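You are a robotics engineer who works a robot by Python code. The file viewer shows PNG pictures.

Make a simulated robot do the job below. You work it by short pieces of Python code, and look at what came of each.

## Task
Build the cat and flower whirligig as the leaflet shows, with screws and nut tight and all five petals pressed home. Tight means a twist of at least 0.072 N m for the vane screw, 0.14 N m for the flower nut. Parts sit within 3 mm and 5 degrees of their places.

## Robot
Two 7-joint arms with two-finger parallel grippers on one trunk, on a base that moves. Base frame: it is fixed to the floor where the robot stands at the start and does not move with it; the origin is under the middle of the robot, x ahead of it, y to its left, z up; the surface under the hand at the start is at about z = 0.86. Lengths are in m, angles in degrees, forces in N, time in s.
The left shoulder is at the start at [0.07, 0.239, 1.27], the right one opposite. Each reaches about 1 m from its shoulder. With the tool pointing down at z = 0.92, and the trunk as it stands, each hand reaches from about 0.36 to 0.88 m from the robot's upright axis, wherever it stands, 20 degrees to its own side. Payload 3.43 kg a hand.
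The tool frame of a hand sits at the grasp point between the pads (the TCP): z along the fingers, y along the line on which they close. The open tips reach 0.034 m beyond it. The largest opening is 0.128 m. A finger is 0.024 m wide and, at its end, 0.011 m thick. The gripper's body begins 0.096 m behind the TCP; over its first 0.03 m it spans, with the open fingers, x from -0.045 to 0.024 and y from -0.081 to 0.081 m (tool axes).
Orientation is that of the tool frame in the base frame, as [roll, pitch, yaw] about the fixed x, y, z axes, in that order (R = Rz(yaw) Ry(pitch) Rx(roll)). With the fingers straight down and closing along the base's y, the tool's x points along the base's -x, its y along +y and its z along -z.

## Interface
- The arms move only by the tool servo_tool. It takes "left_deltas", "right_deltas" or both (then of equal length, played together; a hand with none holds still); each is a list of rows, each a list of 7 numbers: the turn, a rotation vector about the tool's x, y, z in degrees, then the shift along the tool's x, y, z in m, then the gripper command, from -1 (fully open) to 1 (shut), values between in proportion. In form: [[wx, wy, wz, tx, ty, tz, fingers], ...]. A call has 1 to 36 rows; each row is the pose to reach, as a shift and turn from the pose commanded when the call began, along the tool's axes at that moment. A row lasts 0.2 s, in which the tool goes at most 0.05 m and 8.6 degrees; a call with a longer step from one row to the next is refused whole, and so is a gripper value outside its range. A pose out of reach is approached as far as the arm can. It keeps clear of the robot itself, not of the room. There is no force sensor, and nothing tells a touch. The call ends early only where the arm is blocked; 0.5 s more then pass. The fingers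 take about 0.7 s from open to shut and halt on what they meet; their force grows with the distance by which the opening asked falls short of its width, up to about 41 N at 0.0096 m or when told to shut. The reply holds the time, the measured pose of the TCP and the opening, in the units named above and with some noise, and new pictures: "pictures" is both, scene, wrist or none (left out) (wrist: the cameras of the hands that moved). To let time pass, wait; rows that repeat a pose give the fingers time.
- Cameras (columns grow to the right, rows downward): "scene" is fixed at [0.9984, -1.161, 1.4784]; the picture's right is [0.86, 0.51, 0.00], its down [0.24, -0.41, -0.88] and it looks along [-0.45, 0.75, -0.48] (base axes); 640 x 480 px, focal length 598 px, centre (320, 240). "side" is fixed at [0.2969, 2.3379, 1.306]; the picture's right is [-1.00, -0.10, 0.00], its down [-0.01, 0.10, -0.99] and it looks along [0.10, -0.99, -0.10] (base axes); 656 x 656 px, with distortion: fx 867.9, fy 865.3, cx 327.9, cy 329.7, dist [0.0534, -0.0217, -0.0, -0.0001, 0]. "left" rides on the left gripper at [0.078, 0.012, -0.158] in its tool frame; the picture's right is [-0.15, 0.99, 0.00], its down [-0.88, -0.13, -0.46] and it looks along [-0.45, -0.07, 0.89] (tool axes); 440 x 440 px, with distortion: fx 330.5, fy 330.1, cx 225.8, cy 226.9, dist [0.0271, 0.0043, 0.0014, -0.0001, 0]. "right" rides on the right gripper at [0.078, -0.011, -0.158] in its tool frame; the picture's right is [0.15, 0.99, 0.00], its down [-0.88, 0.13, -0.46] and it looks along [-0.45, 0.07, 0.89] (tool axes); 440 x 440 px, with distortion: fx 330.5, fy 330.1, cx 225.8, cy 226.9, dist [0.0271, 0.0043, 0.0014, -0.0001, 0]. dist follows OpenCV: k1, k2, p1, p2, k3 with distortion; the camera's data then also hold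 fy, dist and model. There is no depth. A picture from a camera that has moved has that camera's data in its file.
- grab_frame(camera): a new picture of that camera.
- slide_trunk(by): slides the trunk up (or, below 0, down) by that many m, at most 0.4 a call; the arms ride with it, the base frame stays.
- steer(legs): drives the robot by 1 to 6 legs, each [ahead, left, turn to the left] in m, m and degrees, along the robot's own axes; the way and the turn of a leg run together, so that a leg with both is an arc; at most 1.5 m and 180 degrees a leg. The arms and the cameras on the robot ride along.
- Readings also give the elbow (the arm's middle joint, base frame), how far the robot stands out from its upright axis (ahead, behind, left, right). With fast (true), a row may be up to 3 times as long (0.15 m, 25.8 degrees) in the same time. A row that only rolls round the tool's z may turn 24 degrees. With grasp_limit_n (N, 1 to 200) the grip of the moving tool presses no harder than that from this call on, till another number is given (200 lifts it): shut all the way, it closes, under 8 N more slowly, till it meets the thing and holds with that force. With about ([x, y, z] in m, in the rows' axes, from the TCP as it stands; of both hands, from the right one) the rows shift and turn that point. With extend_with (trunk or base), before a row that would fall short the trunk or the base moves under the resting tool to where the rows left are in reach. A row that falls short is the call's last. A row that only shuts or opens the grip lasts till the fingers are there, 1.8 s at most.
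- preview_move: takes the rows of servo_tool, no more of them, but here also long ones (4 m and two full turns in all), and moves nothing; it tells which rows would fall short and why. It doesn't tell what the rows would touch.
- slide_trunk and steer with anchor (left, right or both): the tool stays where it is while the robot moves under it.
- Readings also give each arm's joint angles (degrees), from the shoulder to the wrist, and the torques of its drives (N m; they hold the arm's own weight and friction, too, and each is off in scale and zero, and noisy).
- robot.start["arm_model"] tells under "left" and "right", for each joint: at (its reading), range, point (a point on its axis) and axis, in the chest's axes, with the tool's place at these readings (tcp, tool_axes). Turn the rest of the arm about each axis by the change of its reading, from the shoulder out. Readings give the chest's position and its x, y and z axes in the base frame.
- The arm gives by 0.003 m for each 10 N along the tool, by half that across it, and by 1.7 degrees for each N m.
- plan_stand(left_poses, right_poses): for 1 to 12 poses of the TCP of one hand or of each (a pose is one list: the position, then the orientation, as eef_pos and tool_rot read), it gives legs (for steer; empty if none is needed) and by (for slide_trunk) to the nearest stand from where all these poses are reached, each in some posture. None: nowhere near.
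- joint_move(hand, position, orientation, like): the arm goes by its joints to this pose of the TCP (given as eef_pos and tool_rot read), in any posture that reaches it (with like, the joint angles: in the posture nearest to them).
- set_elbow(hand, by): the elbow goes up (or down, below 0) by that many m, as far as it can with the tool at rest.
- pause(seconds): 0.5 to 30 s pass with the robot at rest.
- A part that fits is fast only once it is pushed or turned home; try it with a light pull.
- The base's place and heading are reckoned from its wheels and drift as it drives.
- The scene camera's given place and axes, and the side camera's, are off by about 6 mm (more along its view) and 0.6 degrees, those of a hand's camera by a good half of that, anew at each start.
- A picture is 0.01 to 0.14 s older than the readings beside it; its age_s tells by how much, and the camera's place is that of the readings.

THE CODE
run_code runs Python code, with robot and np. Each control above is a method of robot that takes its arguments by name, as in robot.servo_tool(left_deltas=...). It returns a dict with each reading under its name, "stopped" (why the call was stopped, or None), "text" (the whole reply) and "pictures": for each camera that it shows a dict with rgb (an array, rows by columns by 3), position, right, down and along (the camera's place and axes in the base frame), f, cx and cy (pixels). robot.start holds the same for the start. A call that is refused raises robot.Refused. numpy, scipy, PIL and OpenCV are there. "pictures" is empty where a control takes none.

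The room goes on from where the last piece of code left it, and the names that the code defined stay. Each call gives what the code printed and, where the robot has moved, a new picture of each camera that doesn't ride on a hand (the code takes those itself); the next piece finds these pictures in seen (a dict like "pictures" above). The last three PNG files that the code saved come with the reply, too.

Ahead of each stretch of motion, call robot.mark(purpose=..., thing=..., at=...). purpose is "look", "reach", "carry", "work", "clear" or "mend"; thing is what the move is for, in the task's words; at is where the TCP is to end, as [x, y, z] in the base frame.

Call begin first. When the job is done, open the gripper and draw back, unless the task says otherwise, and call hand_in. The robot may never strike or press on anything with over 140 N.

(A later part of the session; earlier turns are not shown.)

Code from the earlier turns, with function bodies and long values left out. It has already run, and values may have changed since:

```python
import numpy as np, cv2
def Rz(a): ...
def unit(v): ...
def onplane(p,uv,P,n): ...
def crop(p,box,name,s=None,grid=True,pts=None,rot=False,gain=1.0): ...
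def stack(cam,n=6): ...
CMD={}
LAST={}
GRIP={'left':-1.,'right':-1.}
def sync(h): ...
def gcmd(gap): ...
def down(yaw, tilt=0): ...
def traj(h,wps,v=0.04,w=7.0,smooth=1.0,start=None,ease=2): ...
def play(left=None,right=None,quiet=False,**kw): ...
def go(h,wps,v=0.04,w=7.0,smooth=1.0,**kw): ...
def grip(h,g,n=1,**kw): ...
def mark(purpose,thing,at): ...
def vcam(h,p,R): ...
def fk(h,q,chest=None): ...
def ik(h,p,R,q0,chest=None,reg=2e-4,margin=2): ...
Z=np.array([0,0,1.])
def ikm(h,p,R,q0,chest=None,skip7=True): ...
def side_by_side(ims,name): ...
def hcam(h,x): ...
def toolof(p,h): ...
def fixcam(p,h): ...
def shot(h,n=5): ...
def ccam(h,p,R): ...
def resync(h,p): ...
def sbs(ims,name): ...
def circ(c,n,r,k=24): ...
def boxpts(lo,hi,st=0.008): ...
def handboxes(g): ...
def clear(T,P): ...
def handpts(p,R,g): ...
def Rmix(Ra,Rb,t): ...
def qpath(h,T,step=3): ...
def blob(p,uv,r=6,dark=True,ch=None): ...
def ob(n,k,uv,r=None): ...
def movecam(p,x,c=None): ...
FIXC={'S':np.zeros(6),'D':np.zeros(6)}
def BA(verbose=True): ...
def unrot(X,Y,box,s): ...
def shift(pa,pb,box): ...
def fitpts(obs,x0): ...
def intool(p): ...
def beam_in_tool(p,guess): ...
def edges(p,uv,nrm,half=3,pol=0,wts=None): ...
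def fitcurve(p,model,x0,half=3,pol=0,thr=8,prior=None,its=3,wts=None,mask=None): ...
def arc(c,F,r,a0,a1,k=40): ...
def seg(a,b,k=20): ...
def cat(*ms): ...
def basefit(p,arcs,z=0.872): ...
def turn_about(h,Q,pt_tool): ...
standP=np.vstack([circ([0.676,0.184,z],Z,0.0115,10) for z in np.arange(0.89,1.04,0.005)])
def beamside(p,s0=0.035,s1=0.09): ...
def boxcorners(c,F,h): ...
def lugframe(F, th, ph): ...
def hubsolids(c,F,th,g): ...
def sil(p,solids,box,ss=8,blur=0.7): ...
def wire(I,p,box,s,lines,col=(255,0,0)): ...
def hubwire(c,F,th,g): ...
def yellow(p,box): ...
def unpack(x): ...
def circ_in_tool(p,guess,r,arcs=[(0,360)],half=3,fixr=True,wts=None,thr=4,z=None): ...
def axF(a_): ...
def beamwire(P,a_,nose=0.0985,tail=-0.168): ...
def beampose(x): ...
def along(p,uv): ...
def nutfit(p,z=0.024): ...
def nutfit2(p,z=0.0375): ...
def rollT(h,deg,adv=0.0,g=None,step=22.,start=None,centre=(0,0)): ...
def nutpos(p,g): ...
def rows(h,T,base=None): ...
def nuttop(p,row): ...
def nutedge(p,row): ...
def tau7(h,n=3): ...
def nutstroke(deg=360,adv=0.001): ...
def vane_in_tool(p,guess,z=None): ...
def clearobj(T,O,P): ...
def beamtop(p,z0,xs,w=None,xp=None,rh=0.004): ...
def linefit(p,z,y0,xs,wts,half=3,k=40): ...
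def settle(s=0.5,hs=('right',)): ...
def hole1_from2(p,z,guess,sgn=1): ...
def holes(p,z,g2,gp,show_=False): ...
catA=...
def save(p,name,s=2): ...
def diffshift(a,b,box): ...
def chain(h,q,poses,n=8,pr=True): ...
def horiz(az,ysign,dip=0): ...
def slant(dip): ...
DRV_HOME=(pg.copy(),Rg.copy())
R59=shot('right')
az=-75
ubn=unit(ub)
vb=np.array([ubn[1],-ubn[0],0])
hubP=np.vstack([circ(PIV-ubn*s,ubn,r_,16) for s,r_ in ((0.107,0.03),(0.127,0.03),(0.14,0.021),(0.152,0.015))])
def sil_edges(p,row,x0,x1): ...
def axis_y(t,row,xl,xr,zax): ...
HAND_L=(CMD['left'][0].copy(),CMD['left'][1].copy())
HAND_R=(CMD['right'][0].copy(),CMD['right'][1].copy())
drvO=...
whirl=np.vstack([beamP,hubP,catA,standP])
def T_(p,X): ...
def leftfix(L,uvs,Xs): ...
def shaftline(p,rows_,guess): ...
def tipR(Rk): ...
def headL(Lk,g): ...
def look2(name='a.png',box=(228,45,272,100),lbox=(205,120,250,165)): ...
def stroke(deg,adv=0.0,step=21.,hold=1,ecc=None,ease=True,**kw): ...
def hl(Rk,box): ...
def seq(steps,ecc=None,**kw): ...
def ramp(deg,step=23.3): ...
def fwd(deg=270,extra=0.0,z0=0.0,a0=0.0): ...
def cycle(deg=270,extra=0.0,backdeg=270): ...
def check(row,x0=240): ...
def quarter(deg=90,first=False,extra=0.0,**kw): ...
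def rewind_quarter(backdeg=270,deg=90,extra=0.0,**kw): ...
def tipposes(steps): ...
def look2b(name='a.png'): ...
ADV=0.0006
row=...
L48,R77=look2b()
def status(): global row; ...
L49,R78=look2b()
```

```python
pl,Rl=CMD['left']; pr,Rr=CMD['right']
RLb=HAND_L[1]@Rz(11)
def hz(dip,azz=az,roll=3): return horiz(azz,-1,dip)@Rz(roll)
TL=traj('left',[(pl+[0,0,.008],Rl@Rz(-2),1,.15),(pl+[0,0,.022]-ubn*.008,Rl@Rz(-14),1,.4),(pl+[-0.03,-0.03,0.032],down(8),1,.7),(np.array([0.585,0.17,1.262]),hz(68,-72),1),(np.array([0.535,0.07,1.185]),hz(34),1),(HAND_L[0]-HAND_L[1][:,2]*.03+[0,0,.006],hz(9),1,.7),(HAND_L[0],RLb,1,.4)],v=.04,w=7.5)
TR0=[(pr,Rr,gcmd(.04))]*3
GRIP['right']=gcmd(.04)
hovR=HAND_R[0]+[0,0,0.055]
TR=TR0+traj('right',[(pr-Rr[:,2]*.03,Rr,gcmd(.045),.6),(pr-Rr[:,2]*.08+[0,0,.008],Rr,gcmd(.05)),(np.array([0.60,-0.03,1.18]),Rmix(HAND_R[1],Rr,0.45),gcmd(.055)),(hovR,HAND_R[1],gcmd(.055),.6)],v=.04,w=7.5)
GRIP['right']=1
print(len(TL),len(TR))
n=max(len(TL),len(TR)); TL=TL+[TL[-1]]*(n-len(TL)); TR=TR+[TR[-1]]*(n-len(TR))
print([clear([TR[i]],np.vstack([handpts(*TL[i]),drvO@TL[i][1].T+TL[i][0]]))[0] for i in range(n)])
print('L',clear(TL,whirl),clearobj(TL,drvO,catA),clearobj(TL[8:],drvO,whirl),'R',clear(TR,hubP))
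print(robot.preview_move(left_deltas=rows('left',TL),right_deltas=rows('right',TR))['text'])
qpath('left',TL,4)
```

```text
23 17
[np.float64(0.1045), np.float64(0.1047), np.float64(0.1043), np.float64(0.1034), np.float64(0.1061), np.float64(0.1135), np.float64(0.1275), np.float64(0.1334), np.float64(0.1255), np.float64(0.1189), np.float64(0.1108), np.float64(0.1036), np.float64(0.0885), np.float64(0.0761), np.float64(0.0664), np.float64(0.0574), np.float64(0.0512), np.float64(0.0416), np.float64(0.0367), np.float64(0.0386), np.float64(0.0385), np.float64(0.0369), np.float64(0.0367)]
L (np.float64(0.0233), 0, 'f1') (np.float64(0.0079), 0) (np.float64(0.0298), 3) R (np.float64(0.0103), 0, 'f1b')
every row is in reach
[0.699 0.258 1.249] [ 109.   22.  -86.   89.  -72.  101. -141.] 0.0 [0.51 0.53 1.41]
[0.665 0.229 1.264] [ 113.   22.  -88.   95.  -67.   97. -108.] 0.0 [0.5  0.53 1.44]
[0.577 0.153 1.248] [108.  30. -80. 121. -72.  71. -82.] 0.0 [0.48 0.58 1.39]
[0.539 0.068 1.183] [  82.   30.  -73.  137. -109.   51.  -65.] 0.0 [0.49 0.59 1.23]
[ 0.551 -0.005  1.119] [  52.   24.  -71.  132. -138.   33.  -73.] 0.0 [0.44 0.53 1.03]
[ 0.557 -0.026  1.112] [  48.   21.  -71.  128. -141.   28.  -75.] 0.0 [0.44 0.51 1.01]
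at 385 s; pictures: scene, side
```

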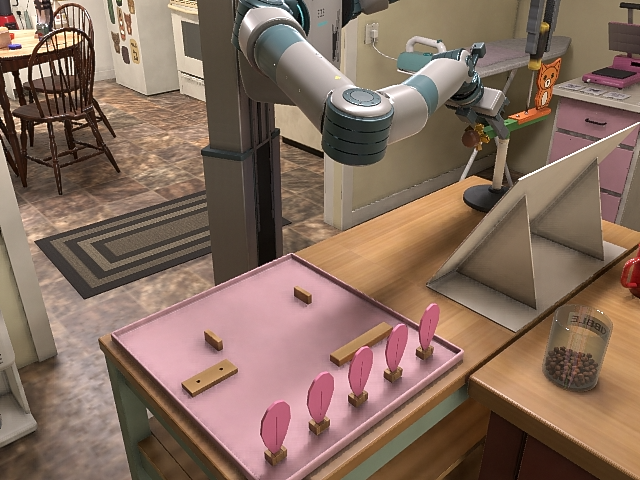

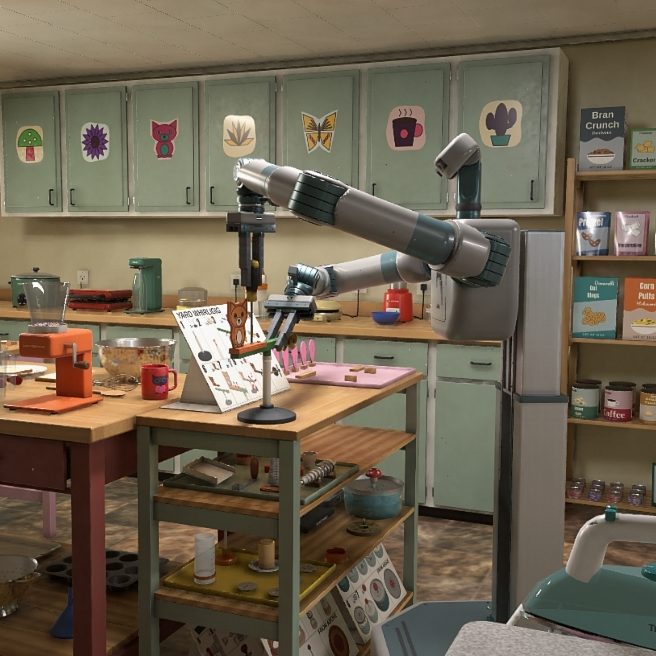

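```python
mark('clear','vane screw 2',pl+[0,0,.02])
play(left=[(pl+[0,0,.002],Rl@Rz(-1),1),(pl+[0,0,.007],Rl@Rz(-3),1),(pl+[0,0,.014]-ubn*.001,Rl@Rz(-8),1),(pl+[0,0,.021]-ubn*.004,Rl@Rz(-14),1)],grasp_limit_n=25)
R79=shot('right'); L50=shot('left')
sbs([crop(R79,(215,10,280,115),'a.png',s=8),crop(L50,(170,110,260,190),'a.png',s=8)],'a.png')
TL=traj('left',[(pl+[-0.006,-0.014,0.026],down(-8),1,.6),(pl+[-0.03,-0.035,0.032],down(8),1,.8),(np.array([0.585,0.17,1.262]),hz(68,-72),1),(np.array([0.535,0.07,1.185]),hz(34),1),(HAND_L[0]-HAND_L[1][:,2]*.03+[0,0,.006],hz(9),1,.7),(HAND_L[0],RLb,1,.4)],v=.04,w=7.5)
GRIP['right']=gcmd(.04)
TR=TR0+traj('right',[(pr-Rr[:,2]*.03,Rr,gcmd(.045),.6),(pr-Rr[:,2]*.08+[0,0,.008],Rr,gcmd(.05)),(np.array([0.60,-0.03,1.18]),Rmix(HAND_R[1],Rr,0.45),gcmd(.055)),(hovR,HAND_R[1],gcmd(.055),.6)],v=.04,w=7.5)
GRIP['right']=1
n=max(len(TL),len(TR)); TL=TL+[TL[-1]]*(n-len(TL)); TR=TR+[TR[-1]]*(n-len(TR))
mc=min([clear([TR[i]],np.vstack([handpts(*TL[i]),drvO@TL[i][1].T+TL[i][0]]))[0] for i in range(n)]); print(n,mc,clearobj(TL,drvO,whirl))
if mc>0.025:
    mark('carry','screwdriver',HAND_L[0])
    play(left=TL,right=TR)
    R80=shot('right'); L51=shot('left'); save(R80,'b.png'); save(L51,'c1.png')
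```

```text
left t 386.8 [0.6998 0.2612 1.2546] [179.8   0.  164. ] gap 0.0305 err mm [0.1 2.2 0.6] deg [ 0.19 -0.06 -0.  ]
   q [110.2, 22.3, -85.8, 89.9, -71.4, 101.5, -135.8] tau [32.45, -1.06, 11.13, -2.64, 0.25, -0.01, 0.38] elb [0.5052, 0.5272, 1.4152]
right tool by camera [0.6614 0.1335 1.0583] minus cmd mm [ 1.8  0.8 -0.6] deg [ 0.26 -0.13  0.45]
left tool by camera [0.6995 0.2582 1.256 ] minus cmd mm [-0.2 -0.8  2. ] deg [ 0.17 -0.07  0.07]
20 0.0145 (np.float64(0.0152), 0)
at 387 s; pictures: scene, side, a.png
```

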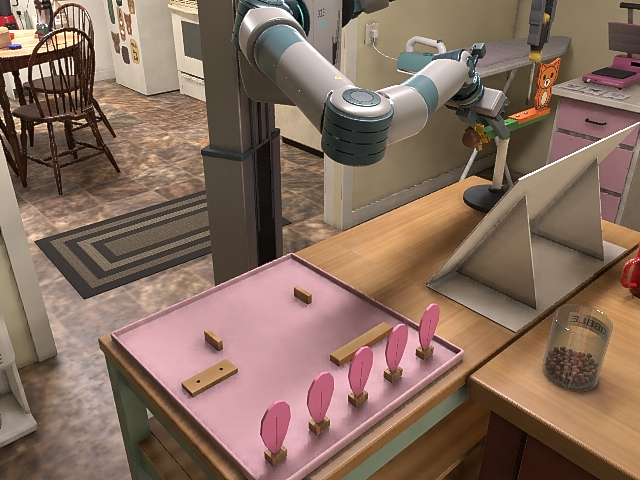

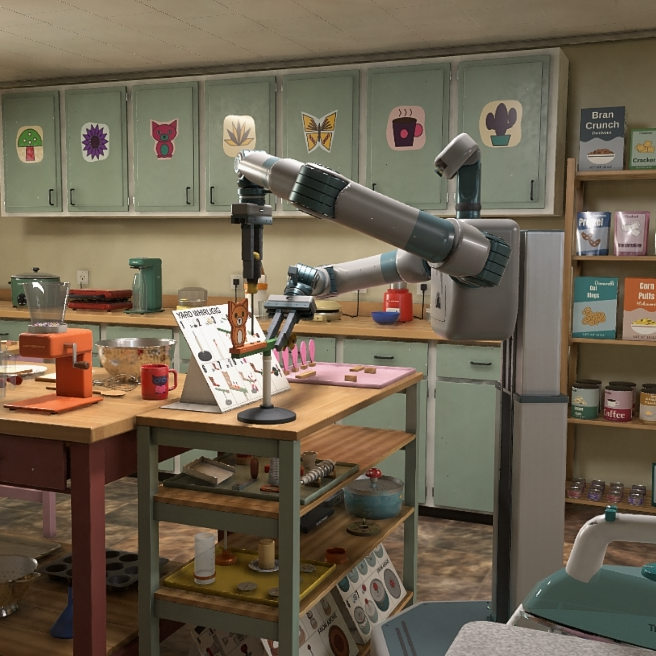

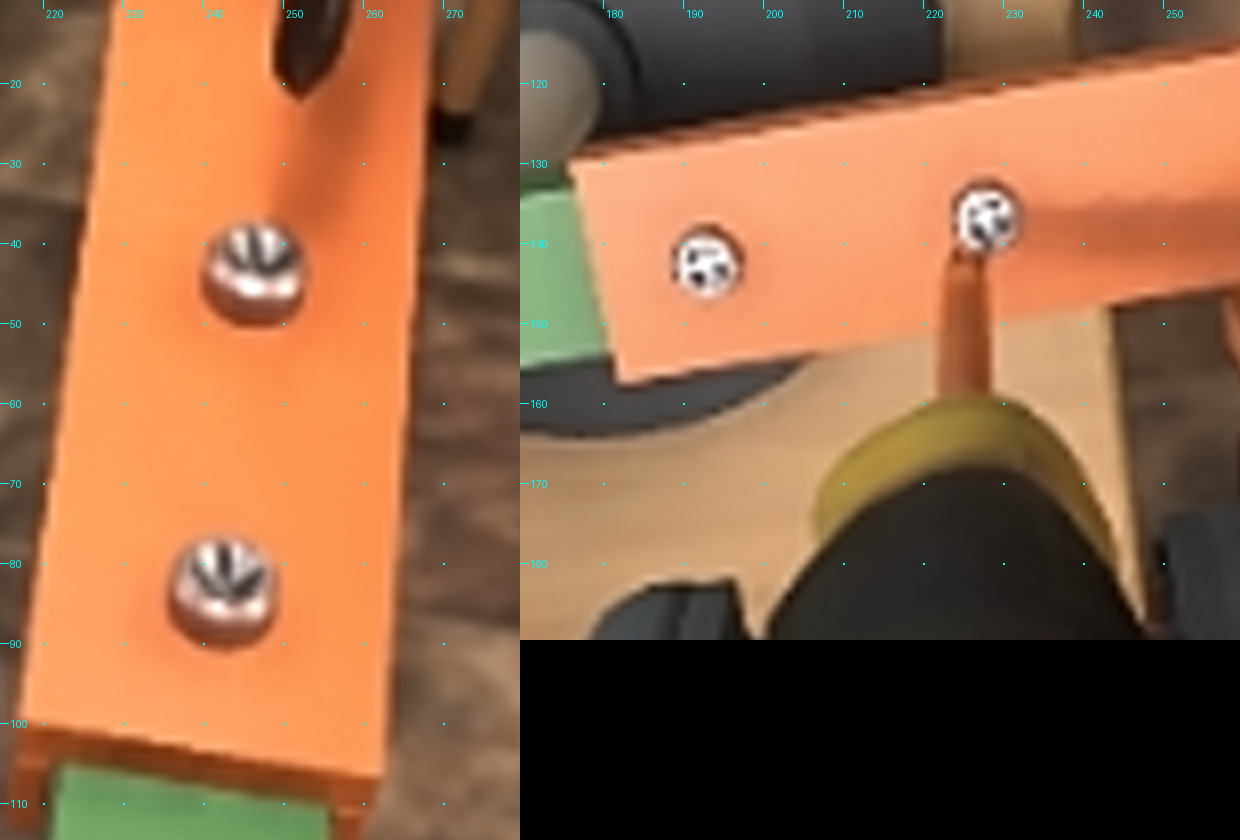

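```python
TL0=[(CMD['left'][0],CMD['left'][1],1)]*3
TL2=TL0+TL; TR2=TR+[TR[-1]]*3
while len(TL2)>1 and np.allclose(TL2[-1][0],TL2[-2][0]) and np.allclose(TR2[-1][0],TR2[-2][0]): TL2=TL2[:-1]; TR2=TR2[:-1]
mc=min([clear([TR2[i]],np.vstack([handpts(*TL2[i]),drvO@TL2[i][1].T+TL2[i][0]]))[0] for i in range(len(TL2))]); print(len(TL2),mc)
if mc>0.025:
    mark('carry','screwdriver',HAND_L[0])
    play(left=TL2,right=TR2)
    R80=shot('right'); L51=shot('left'); save(R80,'b.png'); save(L51,'c1.png')
```

```text
23 0.0367
left t 392.1 [ 0.5558 -0.0249  1.1133] [ -93.5    3.  -165.5] gap 0.0305 err mm [-1.   1.1  1.2] deg [-0.01 -0.01 -0.32]
   q [50.5, 22.4, -73.0, 129.7, -143.4, 27.5, -71.0] tau [23.64, -1.6, 10.45, 4.58, -0.02, -1.17, 0.28] elb [0.4401, 0.5207, 1.0215]
right t 392.1 [ 0.5712 -0.0818  1.1897] [179.9  -0.3 104.8] gap 0.0547 err mm [ 1.2 -1.8 -0.3] deg [ 0.32 -0.02 -0.2 ]
   q [105.6, 53.0, -78.5, 133.3, -66.8, 100.2, -11.5] tau [18.39, -4.0, 8.15, -2.47, -0.21, 0.0, 0.03] elb [0.5526, -0.4091, 1.3527]
right tool by camera [ 0.5703 -0.0815  1.1901] minus cmd mm [ 0.3 -1.5  0.1] deg [ 0.37 -0.05 -0.06]
left tool by camera [ 0.5562 -0.0251  1.1133] minus cmd mm [-0.5  0.9  1.2] deg [ 0.15  0.14 -0.33]
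at 392 s; pictures: scene, side, b.png, c1.png
```

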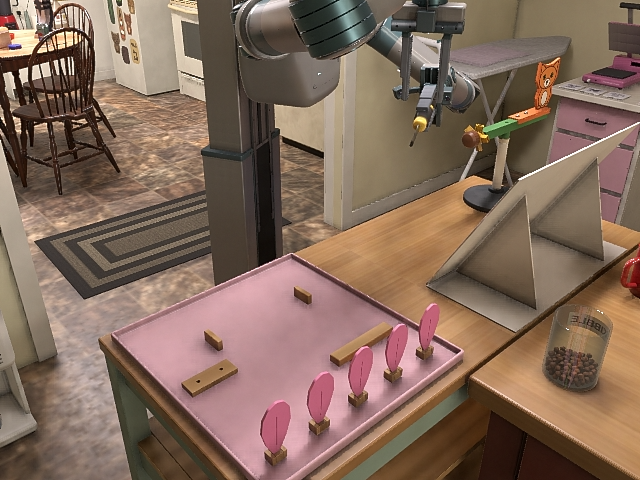

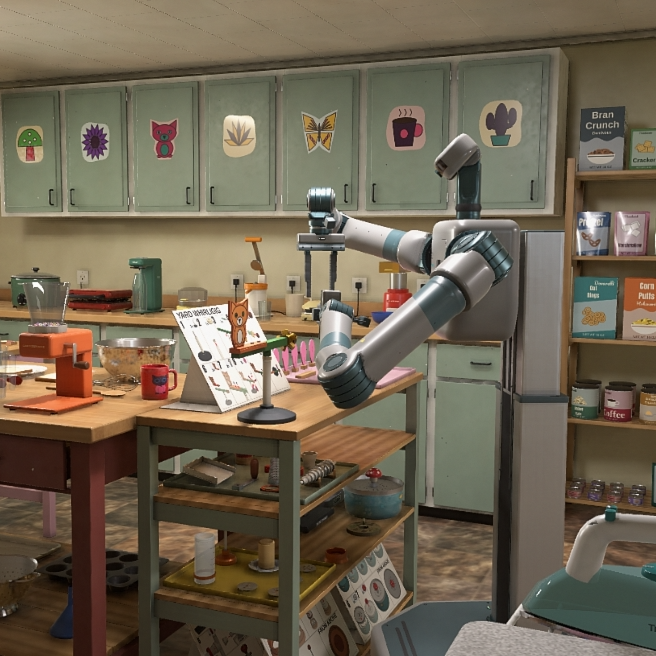

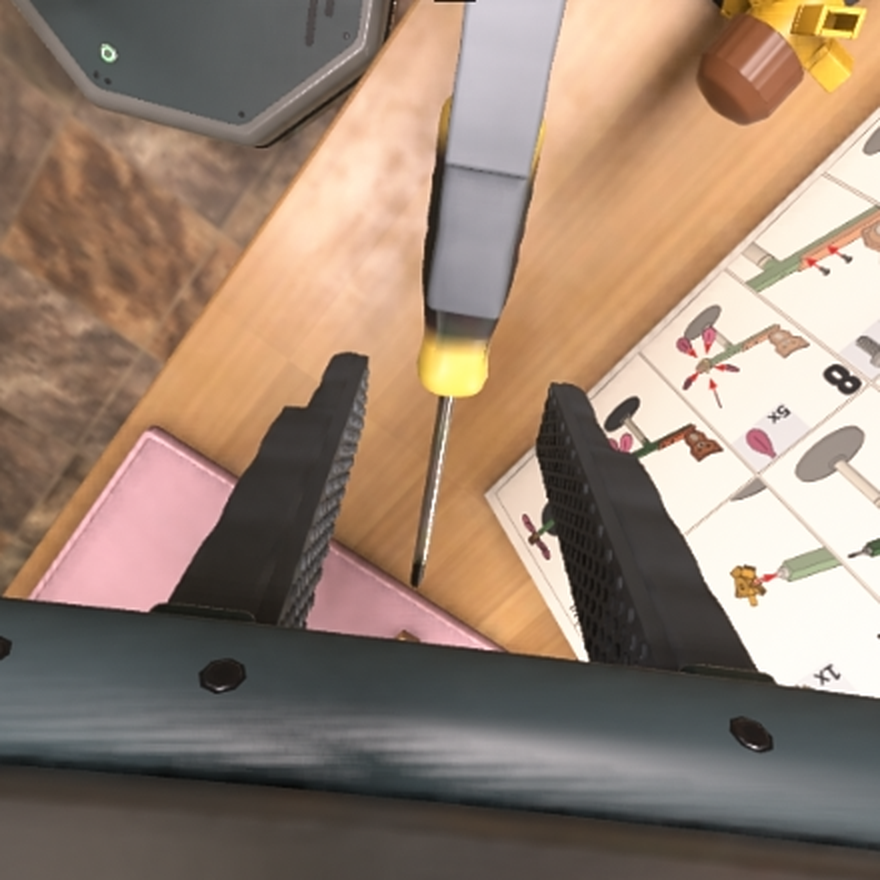

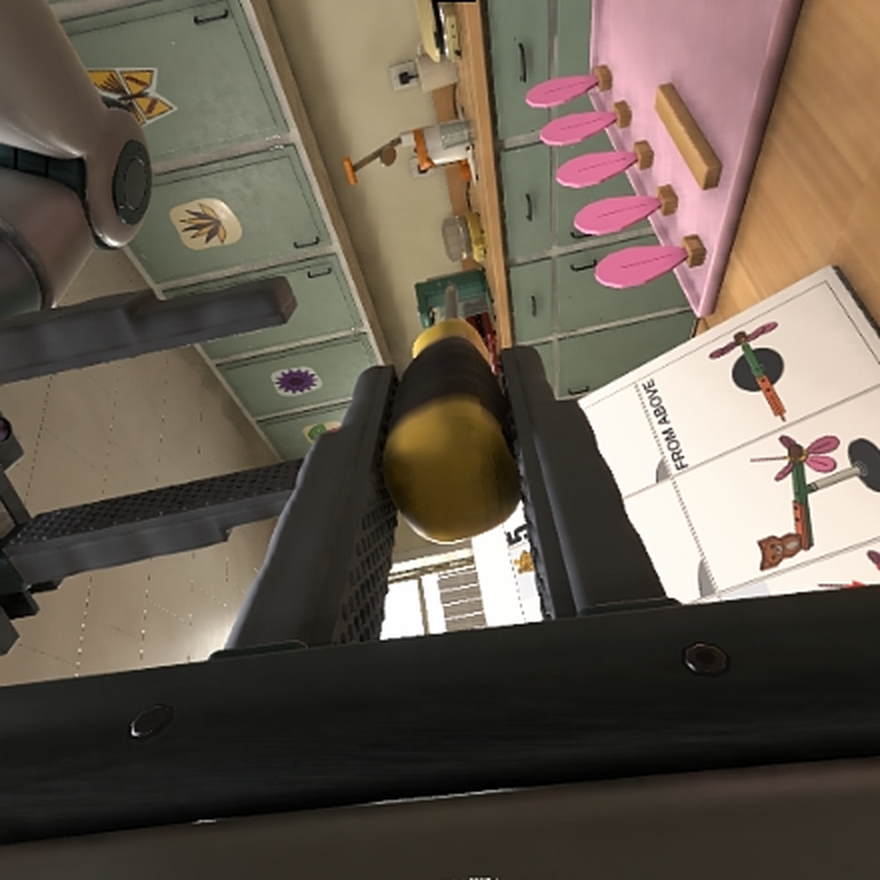

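```python
t=intool(R80)
print(axis_y(t,186,209.5,244,0.078), onplane(t,(226.5,198),[0,0,0.078],Z), onplane(t,(207.3,293),[0,0,0.086],Z))
pg=HAND_R[0]+HAND_R[1]@np.array([0.0008,0.0002,0])
mark('reach','screwdriver',pg)
go('right',[(pg+[0,0,.02],HAND_R[1],gcmd(.046),.7),(pg,HAND_R[1],gcmd(.04),.4)])
grip('right',1,grasp_limit_n=25)
if 0.022<LAST['r']['right_finger_gap']<0.032:
    mark('clear','screwdriver',CMD['left'][0]-CMD['left'][1][:,2]*0.07)
    grip('left',gcmd(.05))
R81=shot('right'); save(R81,'b.png')
```

```text
(array([209.6, 243.5]), array([-0.0054,  0.0005,  0.078 ]), np.float64(0.0253)) [-0.0149  0.0019  0.078 ] [-0.1126 -0.001   0.086 ]
right t 394.1 [ 0.5717 -0.0777  1.1361] [-180.     0.2  104.9] gap 0.0402 err mm [1.7 1.5 1.1] deg [-0.19 -0.05 -0.1 ]
   q [99.8, 53.5, -82.1, 136.6, -74.8, 96.6, -10.6] tau [18.81, -2.44, 7.72, -1.78, -0.24, 0.0, 0.14] elb [0.5584, -0.412, 1.3238]
right t 395.3 [ 0.571  -0.0794  1.1338] [179.9   0.  104.7] gap 0.0271 err mm [ 1.  -0.2 -1.2] deg [ 0.03 -0.1  -0.3 ]
   q [99.8, 53.7, -82.0, 136.8, -74.8, 96.5, -10.5] tau [18.21, -3.76, 8.23, -1.28, -0.43, -0.34, -0.01] elb [0.5599, -0.4146, 1.3243]
left t 395.8 [ 0.5559 -0.0252  1.1135] [ -93.7    3.3 -165.3] gap 0.0506 err mm [-0.9  0.8  1.4] deg [ 0.26 -0.25 -0.11]
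   q [50.3, 22.4, -73.1, 129.7, -143.6, 27.5, -71.2] tau [24.03, -0.98, 9.35, 4.18, 0.03, -1.08, 0.28] elb [0.4449, 0.5219, 1.0203]
right tool by camera [ 0.5704 -0.0804  1.1351] minus cmd mm [ 0.5 -1.2  0.1] deg [ 0.11  0.06 -0.16]
at 396 s; pictures: scene, side, b.png
```

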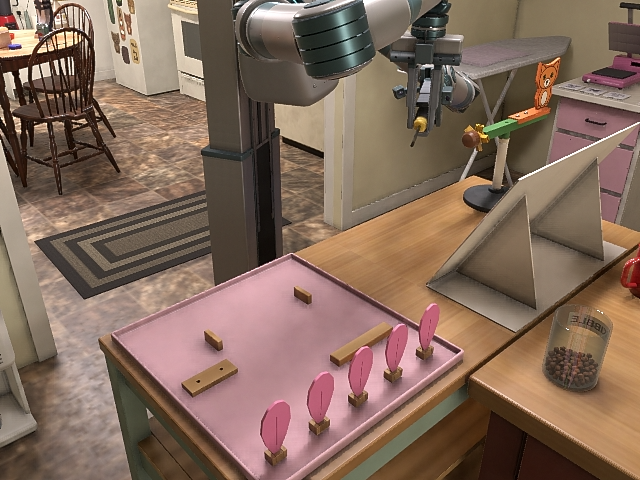

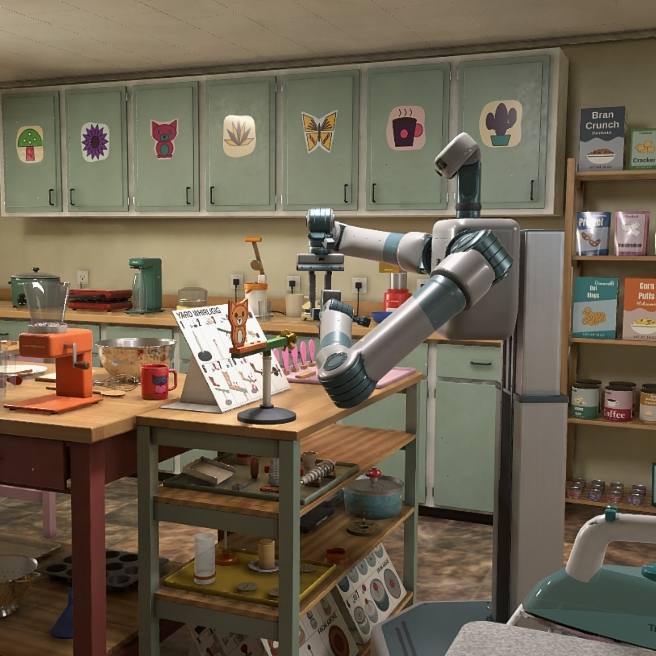

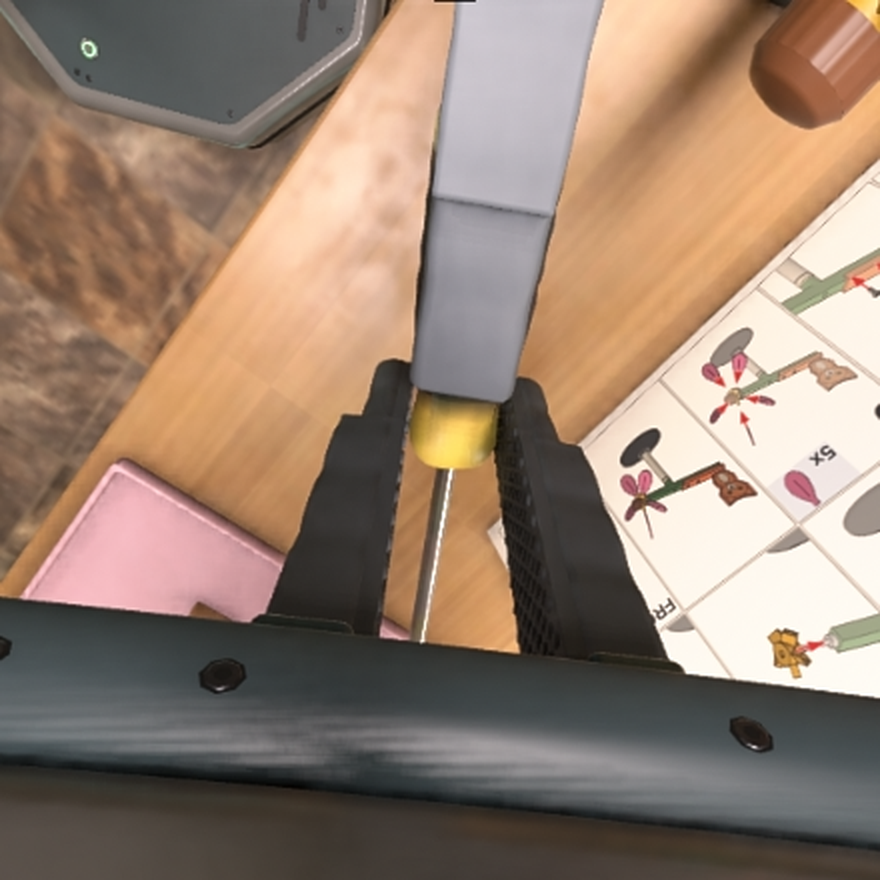

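```python
pl,Rl=CMD['left']; pr,Rr=CMD['right']
PIV2=np.array([0.6752,0.185,1.0467])
RL2=horiz(-36,-1); HOLDL=PIV2-ubn*0.066-vb*0.014; preL=HOLDL-RL2[:,2]*0.055
gl=gcmd(.05)
TL=traj('left',[(pl-Rl[:,2]*.05,Rl,gl,.6),(pl-Rl[:,2]*.09+[0.003,0,-0.008],horiz(-68,-1,3),gl,.8),(preL-RL2[:,2]*0.02+[0,0,.008],horiz(-42,-1,0),gl,.7),(preL,RL2,gl,.4)],v=.035,w=6)
hp,hR=DRV_HOME
TR=traj('right',[(pr+Rl[:,2]*[1,1,0]*.05,Rr,1,.6),(np.array([0.575,-0.27,1.11]),down(-85),1),(hp+[0.005,0.04,.12],hR,1,.9),(hp+[0,0,.03],hR,1,.6),(hp+[0,0,.004],hR,1,.3)],v=.04)
n=max(len(TL),len(TR)); TL=TL+[TL[-1]]*(n-len(TL)); TR=TR+[TR[-1]]*(n-len(TR))
drvR=np.vstack([circ([x_,0,0.021],[1,0,0],0.0165,12) for x_ in np.arange(0.02,0.09,0.01)])
print(n,[clear([TL[i]],drvR@TR[i][1].T+TR[i][0])[0] for i in range(8)],clear(TL,whirl),clear([(HOLDL,RL2,gcmd(.04))],np.vstack([hubP,standP])))
tx=robot.preview_move(left_deltas=rows('left',TL),right_deltas=rows('right',TR))['text']; print(tx)
qpath('left',TL,5)
```

```text
22 [np.float64(0.0052), np.float64(0.0057), np.float64(0.0076), np.float64(0.0541), np.float64(0.1101), np.float64(0.1703), np.float64(0.2266), np.float64(0.2803)] (np.float64(0.0246), 21, 'f2') (np.float64(0.019), 0, 'f1')
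every row is in reach
[0.54  0.048 1.111] [  44.   32.  -68.  137. -146.   28.  -69.] 0.0 [0.38 0.58 1.01]
[0.575 0.151 1.064] [  16.   34.  -46.  140. -162.   32.  -71.] 0.0 [0.23 0.57 0.92]
[0.599 0.158 1.047] [   3.   20.  -34.  138. -162.   38.  -86.] 0.0 [0.18 0.47 0.87]
[0.599 0.158 1.047] [   3.   20.  -34.  138. -162.   38.  -86.] 0.0 [0.18 0.47 0.87]
[0.599 0.158 1.047] [   3.   20.  -34.  138. -162.   38.  -86.] 0.0 [0.18 0.47 0.87]
at 396 s; pictures: scene, side
```

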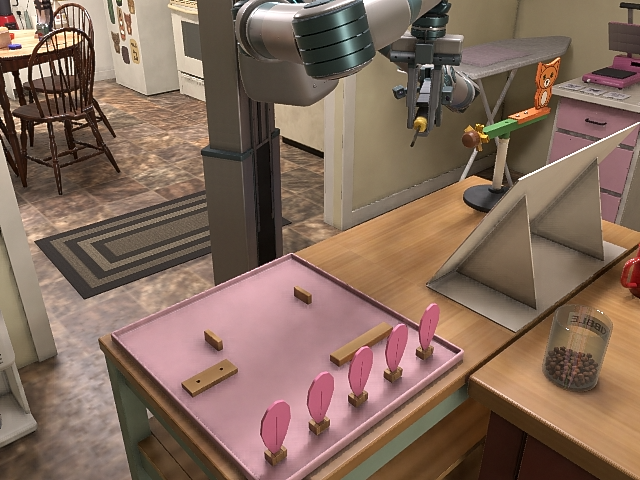

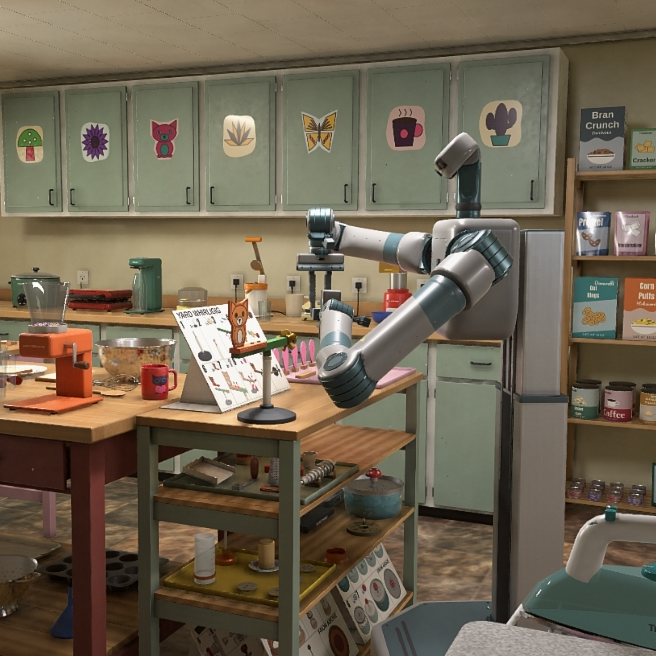

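```python
RL2=horiz(-45,-1); HOLDL=PIV2-ubn*0.0645-vb*0.013; preL=HOLDL-RL2[:,2]*0.055
TL=traj('left',[(pl-Rl[:,2]*.05,Rl,gl,.6),(pl-Rl[:,2]*.09+[0.003,0,-0.008],horiz(-68,-1,3),gl,.8),(preL-RL2[:,2]*0.015+[0,0,.008],horiz(-49,-1,0),gl,.7),(preL,RL2,gl,.4)],v=.035,w=6)
n=max(len(TL),len(TR)); TL=TL+[TL[-1]]*(n-len(TL)); TR=TR+[TR[-1]]*(n-len(TR))
print(clear(TL,whirl),clear([(HOLDL,RL2,gcmd(.04))],np.vstack([hubP,standP])))
tx=robot.preview_move(left_deltas=rows('left',TL),right_deltas=rows('right',TR))['text']; print(tx)
if 'every row' in tx:
    mark('carry','screwdriver',hp)
    play(left=TL,right=TR)
    R82=shot('right'); L52=shot('left'); save(R82,'a.png'); save(L52,'b.png')
```

```text
(np.float64(0.0214), 21, 'f2') (np.float64(0.0164), 0, 'f2')
every row is in reach
left t 401.2 [0.6054 0.1663 1.0463] [ -90.2    0.2 -135.2] gap 0.0506 err mm [-0.4  0.7 -0.4] deg [ 0.28 -0.   -0.2 ]
   q [10.8, 29.3, -36.0, 135.1, -145.6, 30.9, -89.2] tau [14.83, 4.59, 6.42, 6.9, 0.1, -1.11, 0.3] elb [0.2142, 0.5377, 0.8977]
right t 401.2 [ 0.5435 -0.5098  0.9067] [179.9  -0.2  79.1] gap 0.0268 err mm [ 0.1 -0.  -0.8] deg [ 0.18 -0.14  0.21]
   q [83.2, 103.9, -105.2, 110.1, -96.2, 68.7, -62.0] tau [3.07, 1.93, 10.3, 1.35, -0.34, 0.09, 0.08] elb [0.2315, -0.5682, 1.2667]
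right tool by camera [ 0.5423 -0.5089  0.9072] minus cmd mm [-1.1  0.9 -0.3] deg [ 0.28 -0.04  0.13]
left tool by camera [0.6049 0.1661 1.0491] minus cmd mm [-0.8  0.5  2.4] deg [ 0.13  0.04 -0.25]
at 401 s; pictures: scene, side, a.png, b.png
```

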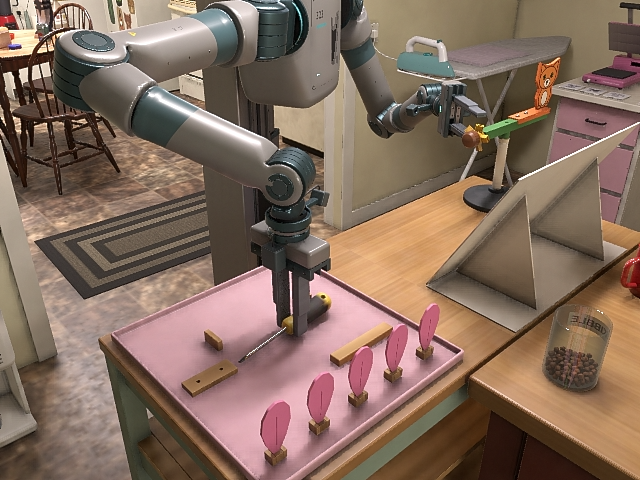

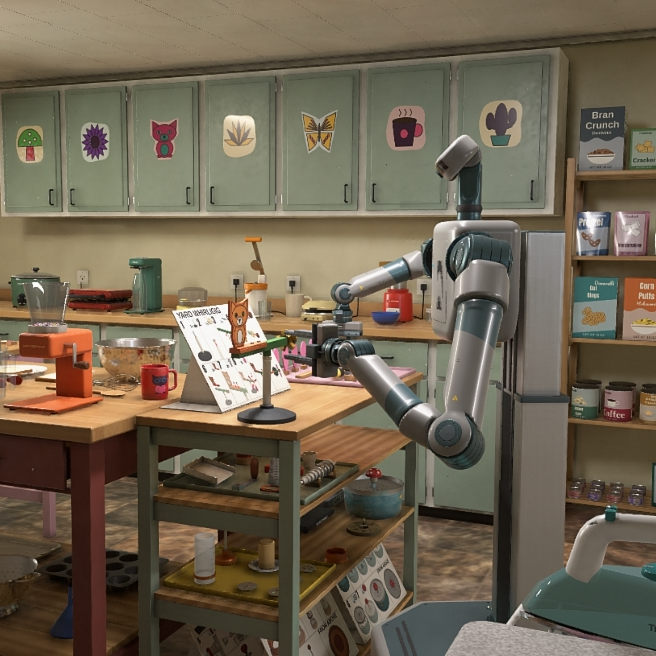

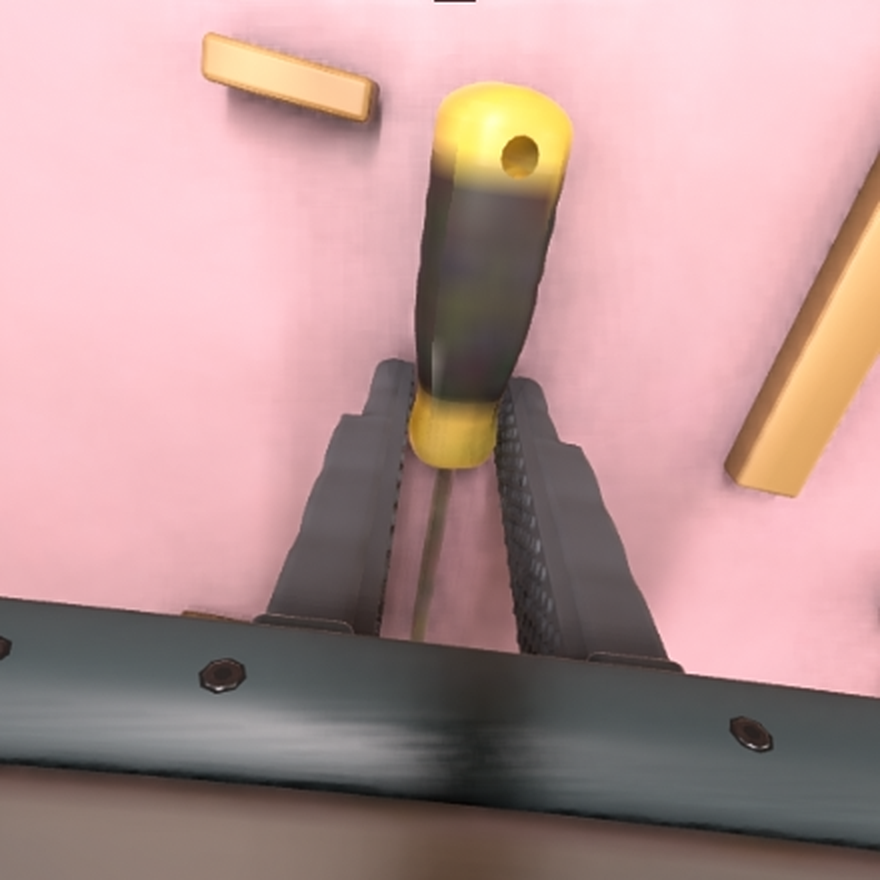

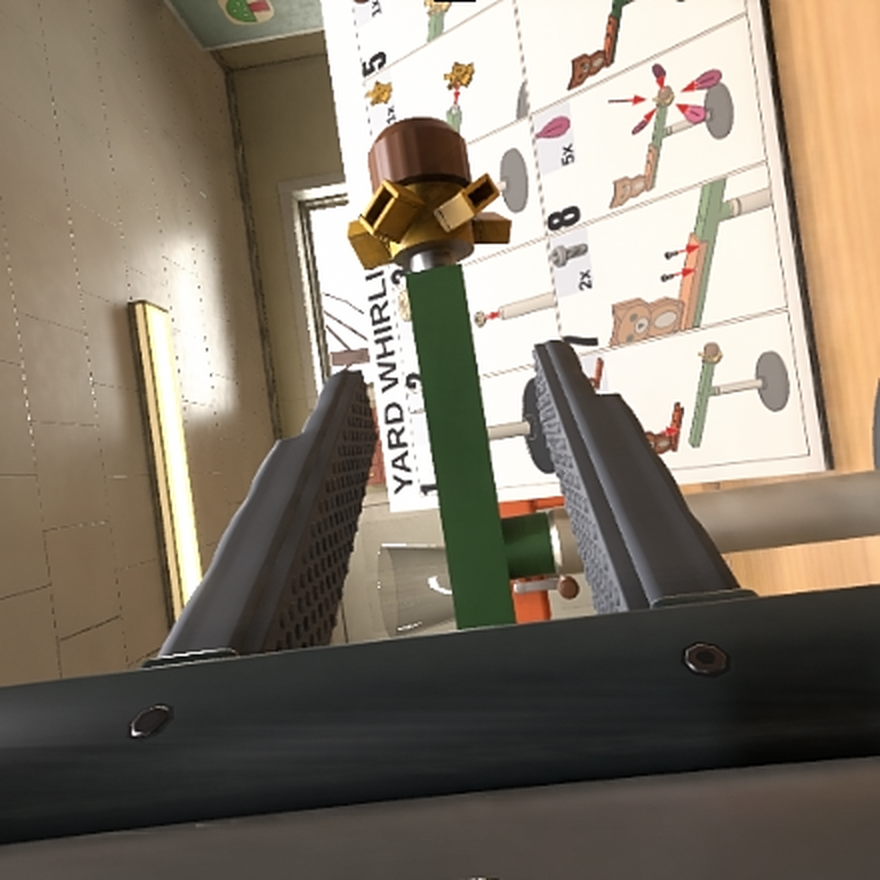

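```python
t=intool(L52)
nrm=L52['tR'].T@vb; P0=T_(L52,PIV2-vb*0.0112)
for row,xl,xr in ((145,205,233),(200,212.5,241),(240,217.5,246),(300,226.5,255)):
    e=sil_edges(L52,row,xl,xr); A=onplane(t,(e[0],row),P0,nrm); B=onplane(t,(e[1],row),P0,nrm); print(row,np.round(e,1),np.round(A,4),np.round(B,4),round((A[1]+B[1])/2,4))
print('nose end along',(onplane(L52,(217,134.3),PIV2-vb*0.0112,vb)-PIV2)@ubn, 'post',(onplane(L52,(264,272),PIV2,vb)-PIV2)@ubn)
```

```text
145 [203.2 232.5] [ 0.0243 -0.0119  0.0717] [0.0216 0.0078 0.0702] -0.002
200 [211.4 240.7] [-0.0089 -0.0112  0.0533] [-0.0113  0.0083  0.052 ] -0.0015
240 [217.4 246.7] [-0.0328 -0.0108  0.0401] [-0.035   0.0086  0.0389] -0.0011
300 [226.2 256.4] [-0.068  -0.0102  0.0206] [-0.0701  0.0096  0.0194] -0.0003
nose end along -0.09962956578035939 post -0.002288959472422488
at 401 s; pictures: none, as the robot has not moved
```

```python
pr,Rr=CMD['right']; pl,Rl=CMD['left']
HOLDL=HOLDL+[0,0,0.0004]
TL=traj('left',[(pl+Rl[:,2]*.03,Rl,gcmd(.042),.6),(HOLDL,Rl,gcmd(.032),.4)],v=.035)
pdn=pr-[0,0,0.0042]
TR=[(pr-[0,0,dz],Rr,1) for dz in (0.0015,0.003,0.0042,0.0042)]+[(pdn,Rr,gcmd(.045))]*3
n=max(len(TL),len(TR)); TL=TL+[TL[-1]]*(n-len(TL)); TR=TR+[TR[-1]]*(n-len(TR))
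mark('carry','screwdriver',pdn)
play(left=TL,right=TR)
mark('reach','beam',HOLDL)
grip('left',1,grasp_limit_n=38)
R83=shot('right'); L53=shot('left'); save(R83,'a.png'); save(L53,'b.png')
S11=movecam(stack('scene'),FIXC['S']); crop(S11,(250,295,450,475),'c1.png',s=5)
```

```text
left t 403.2 [0.6449 0.128  1.0485] [ -89.8    0.  -135.4] gap 0.0321 err mm [0.2 1.3 1.4] deg [-0.14 -0.14 -0.4 ]
   q [15.3, 22.4, -38.8, 128.9, -147.4, 32.5, -90.1] tau [17.39, 2.29, 6.59, 6.93, 0.2, -1.05, 0.37] elb [0.2541, 0.4963, 0.8866]
right t 403.2 [ 0.5443 -0.5096  0.9038] [180.   -0.3  79.1] gap 0.0449 err mm [0.9 0.2 0.5] deg [ 0.29 -0.06  0.21]
   q [83.6, 103.5, -106.5, 109.7, -96.4, 68.0, -61.9] tau [2.94, 2.9, 9.57, 1.16, -0.23, 0.04, 0.02] elb [0.2328, -0.5707, 1.2739]
left t 403.9 [0.6449 0.1276 1.0487] [ -90.    0. -135.] gap 0.019 err mm [0.2 0.9 1.6] deg [ 0. -0. -0.]
   q [15.0, 21.8, -38.5, 129.2, -148.1, 33.3, -89.9] tau [17.2, 2.08, 5.66, 7.19, 0.33, -1.03, 0.39] elb [0.25, 0.493, 0.8867]
right tool by camera [ 0.5441 -0.5092  0.9037] minus cmd mm [0.7 0.6 0.4] deg [0.31 0.01 0.15]
left tool by camera [0.6443 0.1277 1.0487] minus cmd mm [-0.3  1.   1.6] deg [-0.09  0.2   0.13]
at 404 s; pictures: scene, side, a.png, b.png, c1.png
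```

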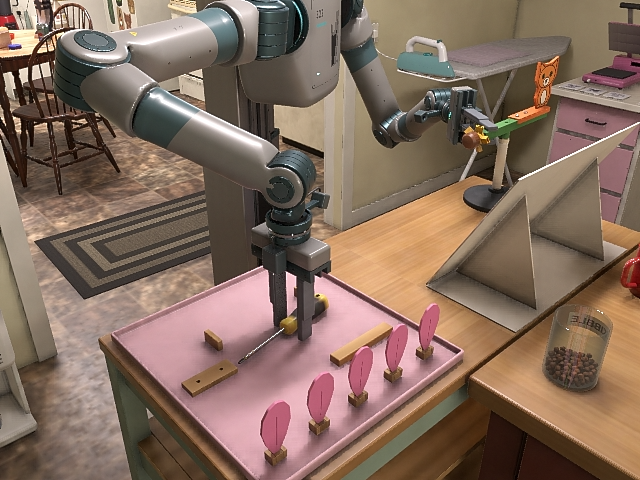

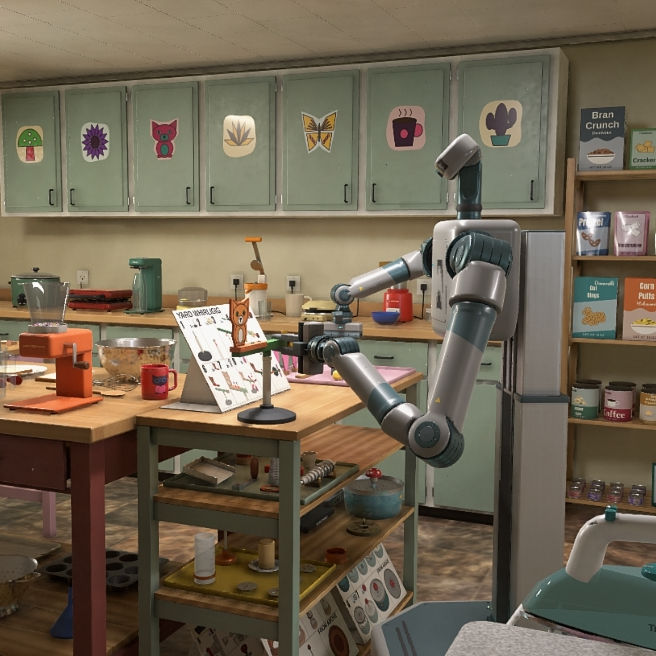

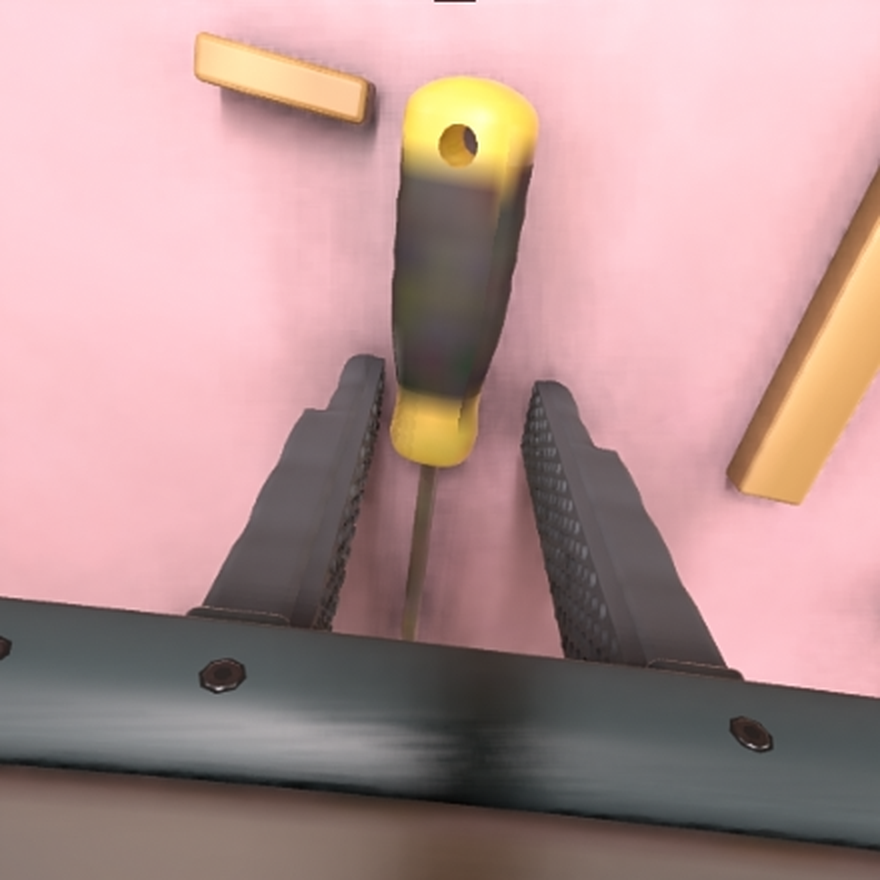

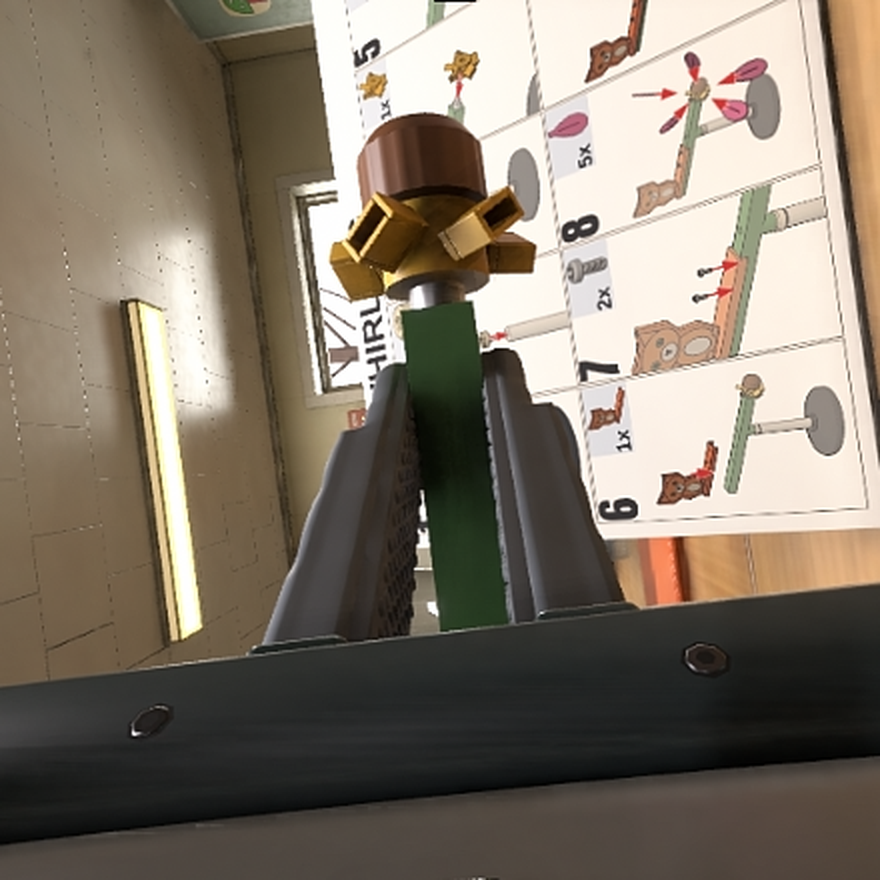

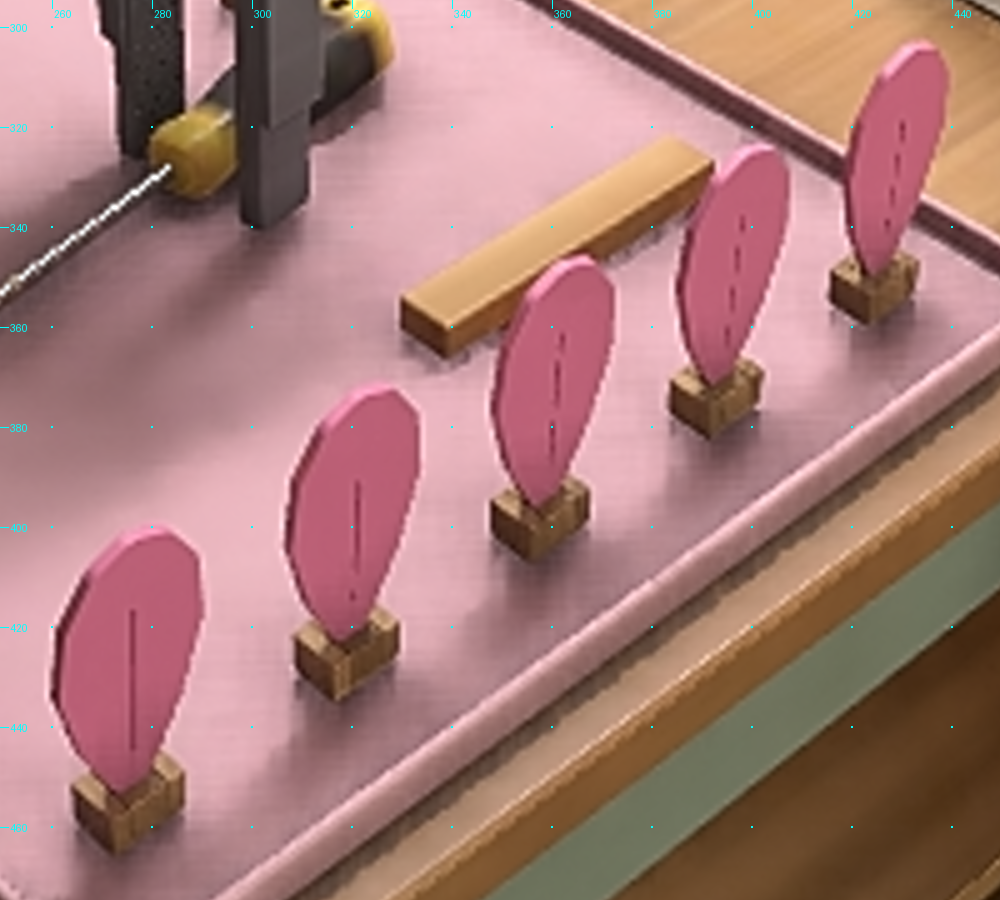

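```python
R84=shot('right'); save(R84,'a.png')
def drvroll(p,hole,row,xl,xr):
    t=intool(p); e,X,w=axis_y(t,row,xl,xr,0.0205)
    c,_=blob(p,hole,9,ch=0)
    o=t['position']; d=unit(onplane(t,c,[0,0,0],Z)-o)
    # intersect with cylinder r=0.0148 about the axis along x
    ss=np.linspace(0.1,0.2,2001); Pp=o+np.outer(ss,d); rr=np.hypot(Pp[:,1]-X[1],Pp[:,2]-X[2]); i=np.argmax(rr<0.0148)
    return np.round(X,4),c,np.degrees(np.arctan2(Pp[i,1]-X[1],-(Pp[i,2]-X[2])))
print('first',drvroll(R59,(258,80),80,216.5,284))
print('after release',drvroll(R83,(229,72),72,201,268))
sbs([crop(R59,(190,25,300,130),'b.png',s=5),crop(R84,(190,25,300,130),'b.png',s=5)],'b.png')
```

```text
right tool by camera [ 0.5441 -0.5092  0.9037] minus cmd mm [0.7 0.6 0.4] deg [0.31 0.01 0.15]
first (array([0.0705, 0.0003, 0.0205]), array([259.7852,  77.4723]), np.float64(12.56055091926816))
after release (array([ 0.0728, -0.0079,  0.0205]), array([233.5332,  69.4791]), np.float64(-2.735080419965365))
at 404 s; pictures: a.png, b.png
```

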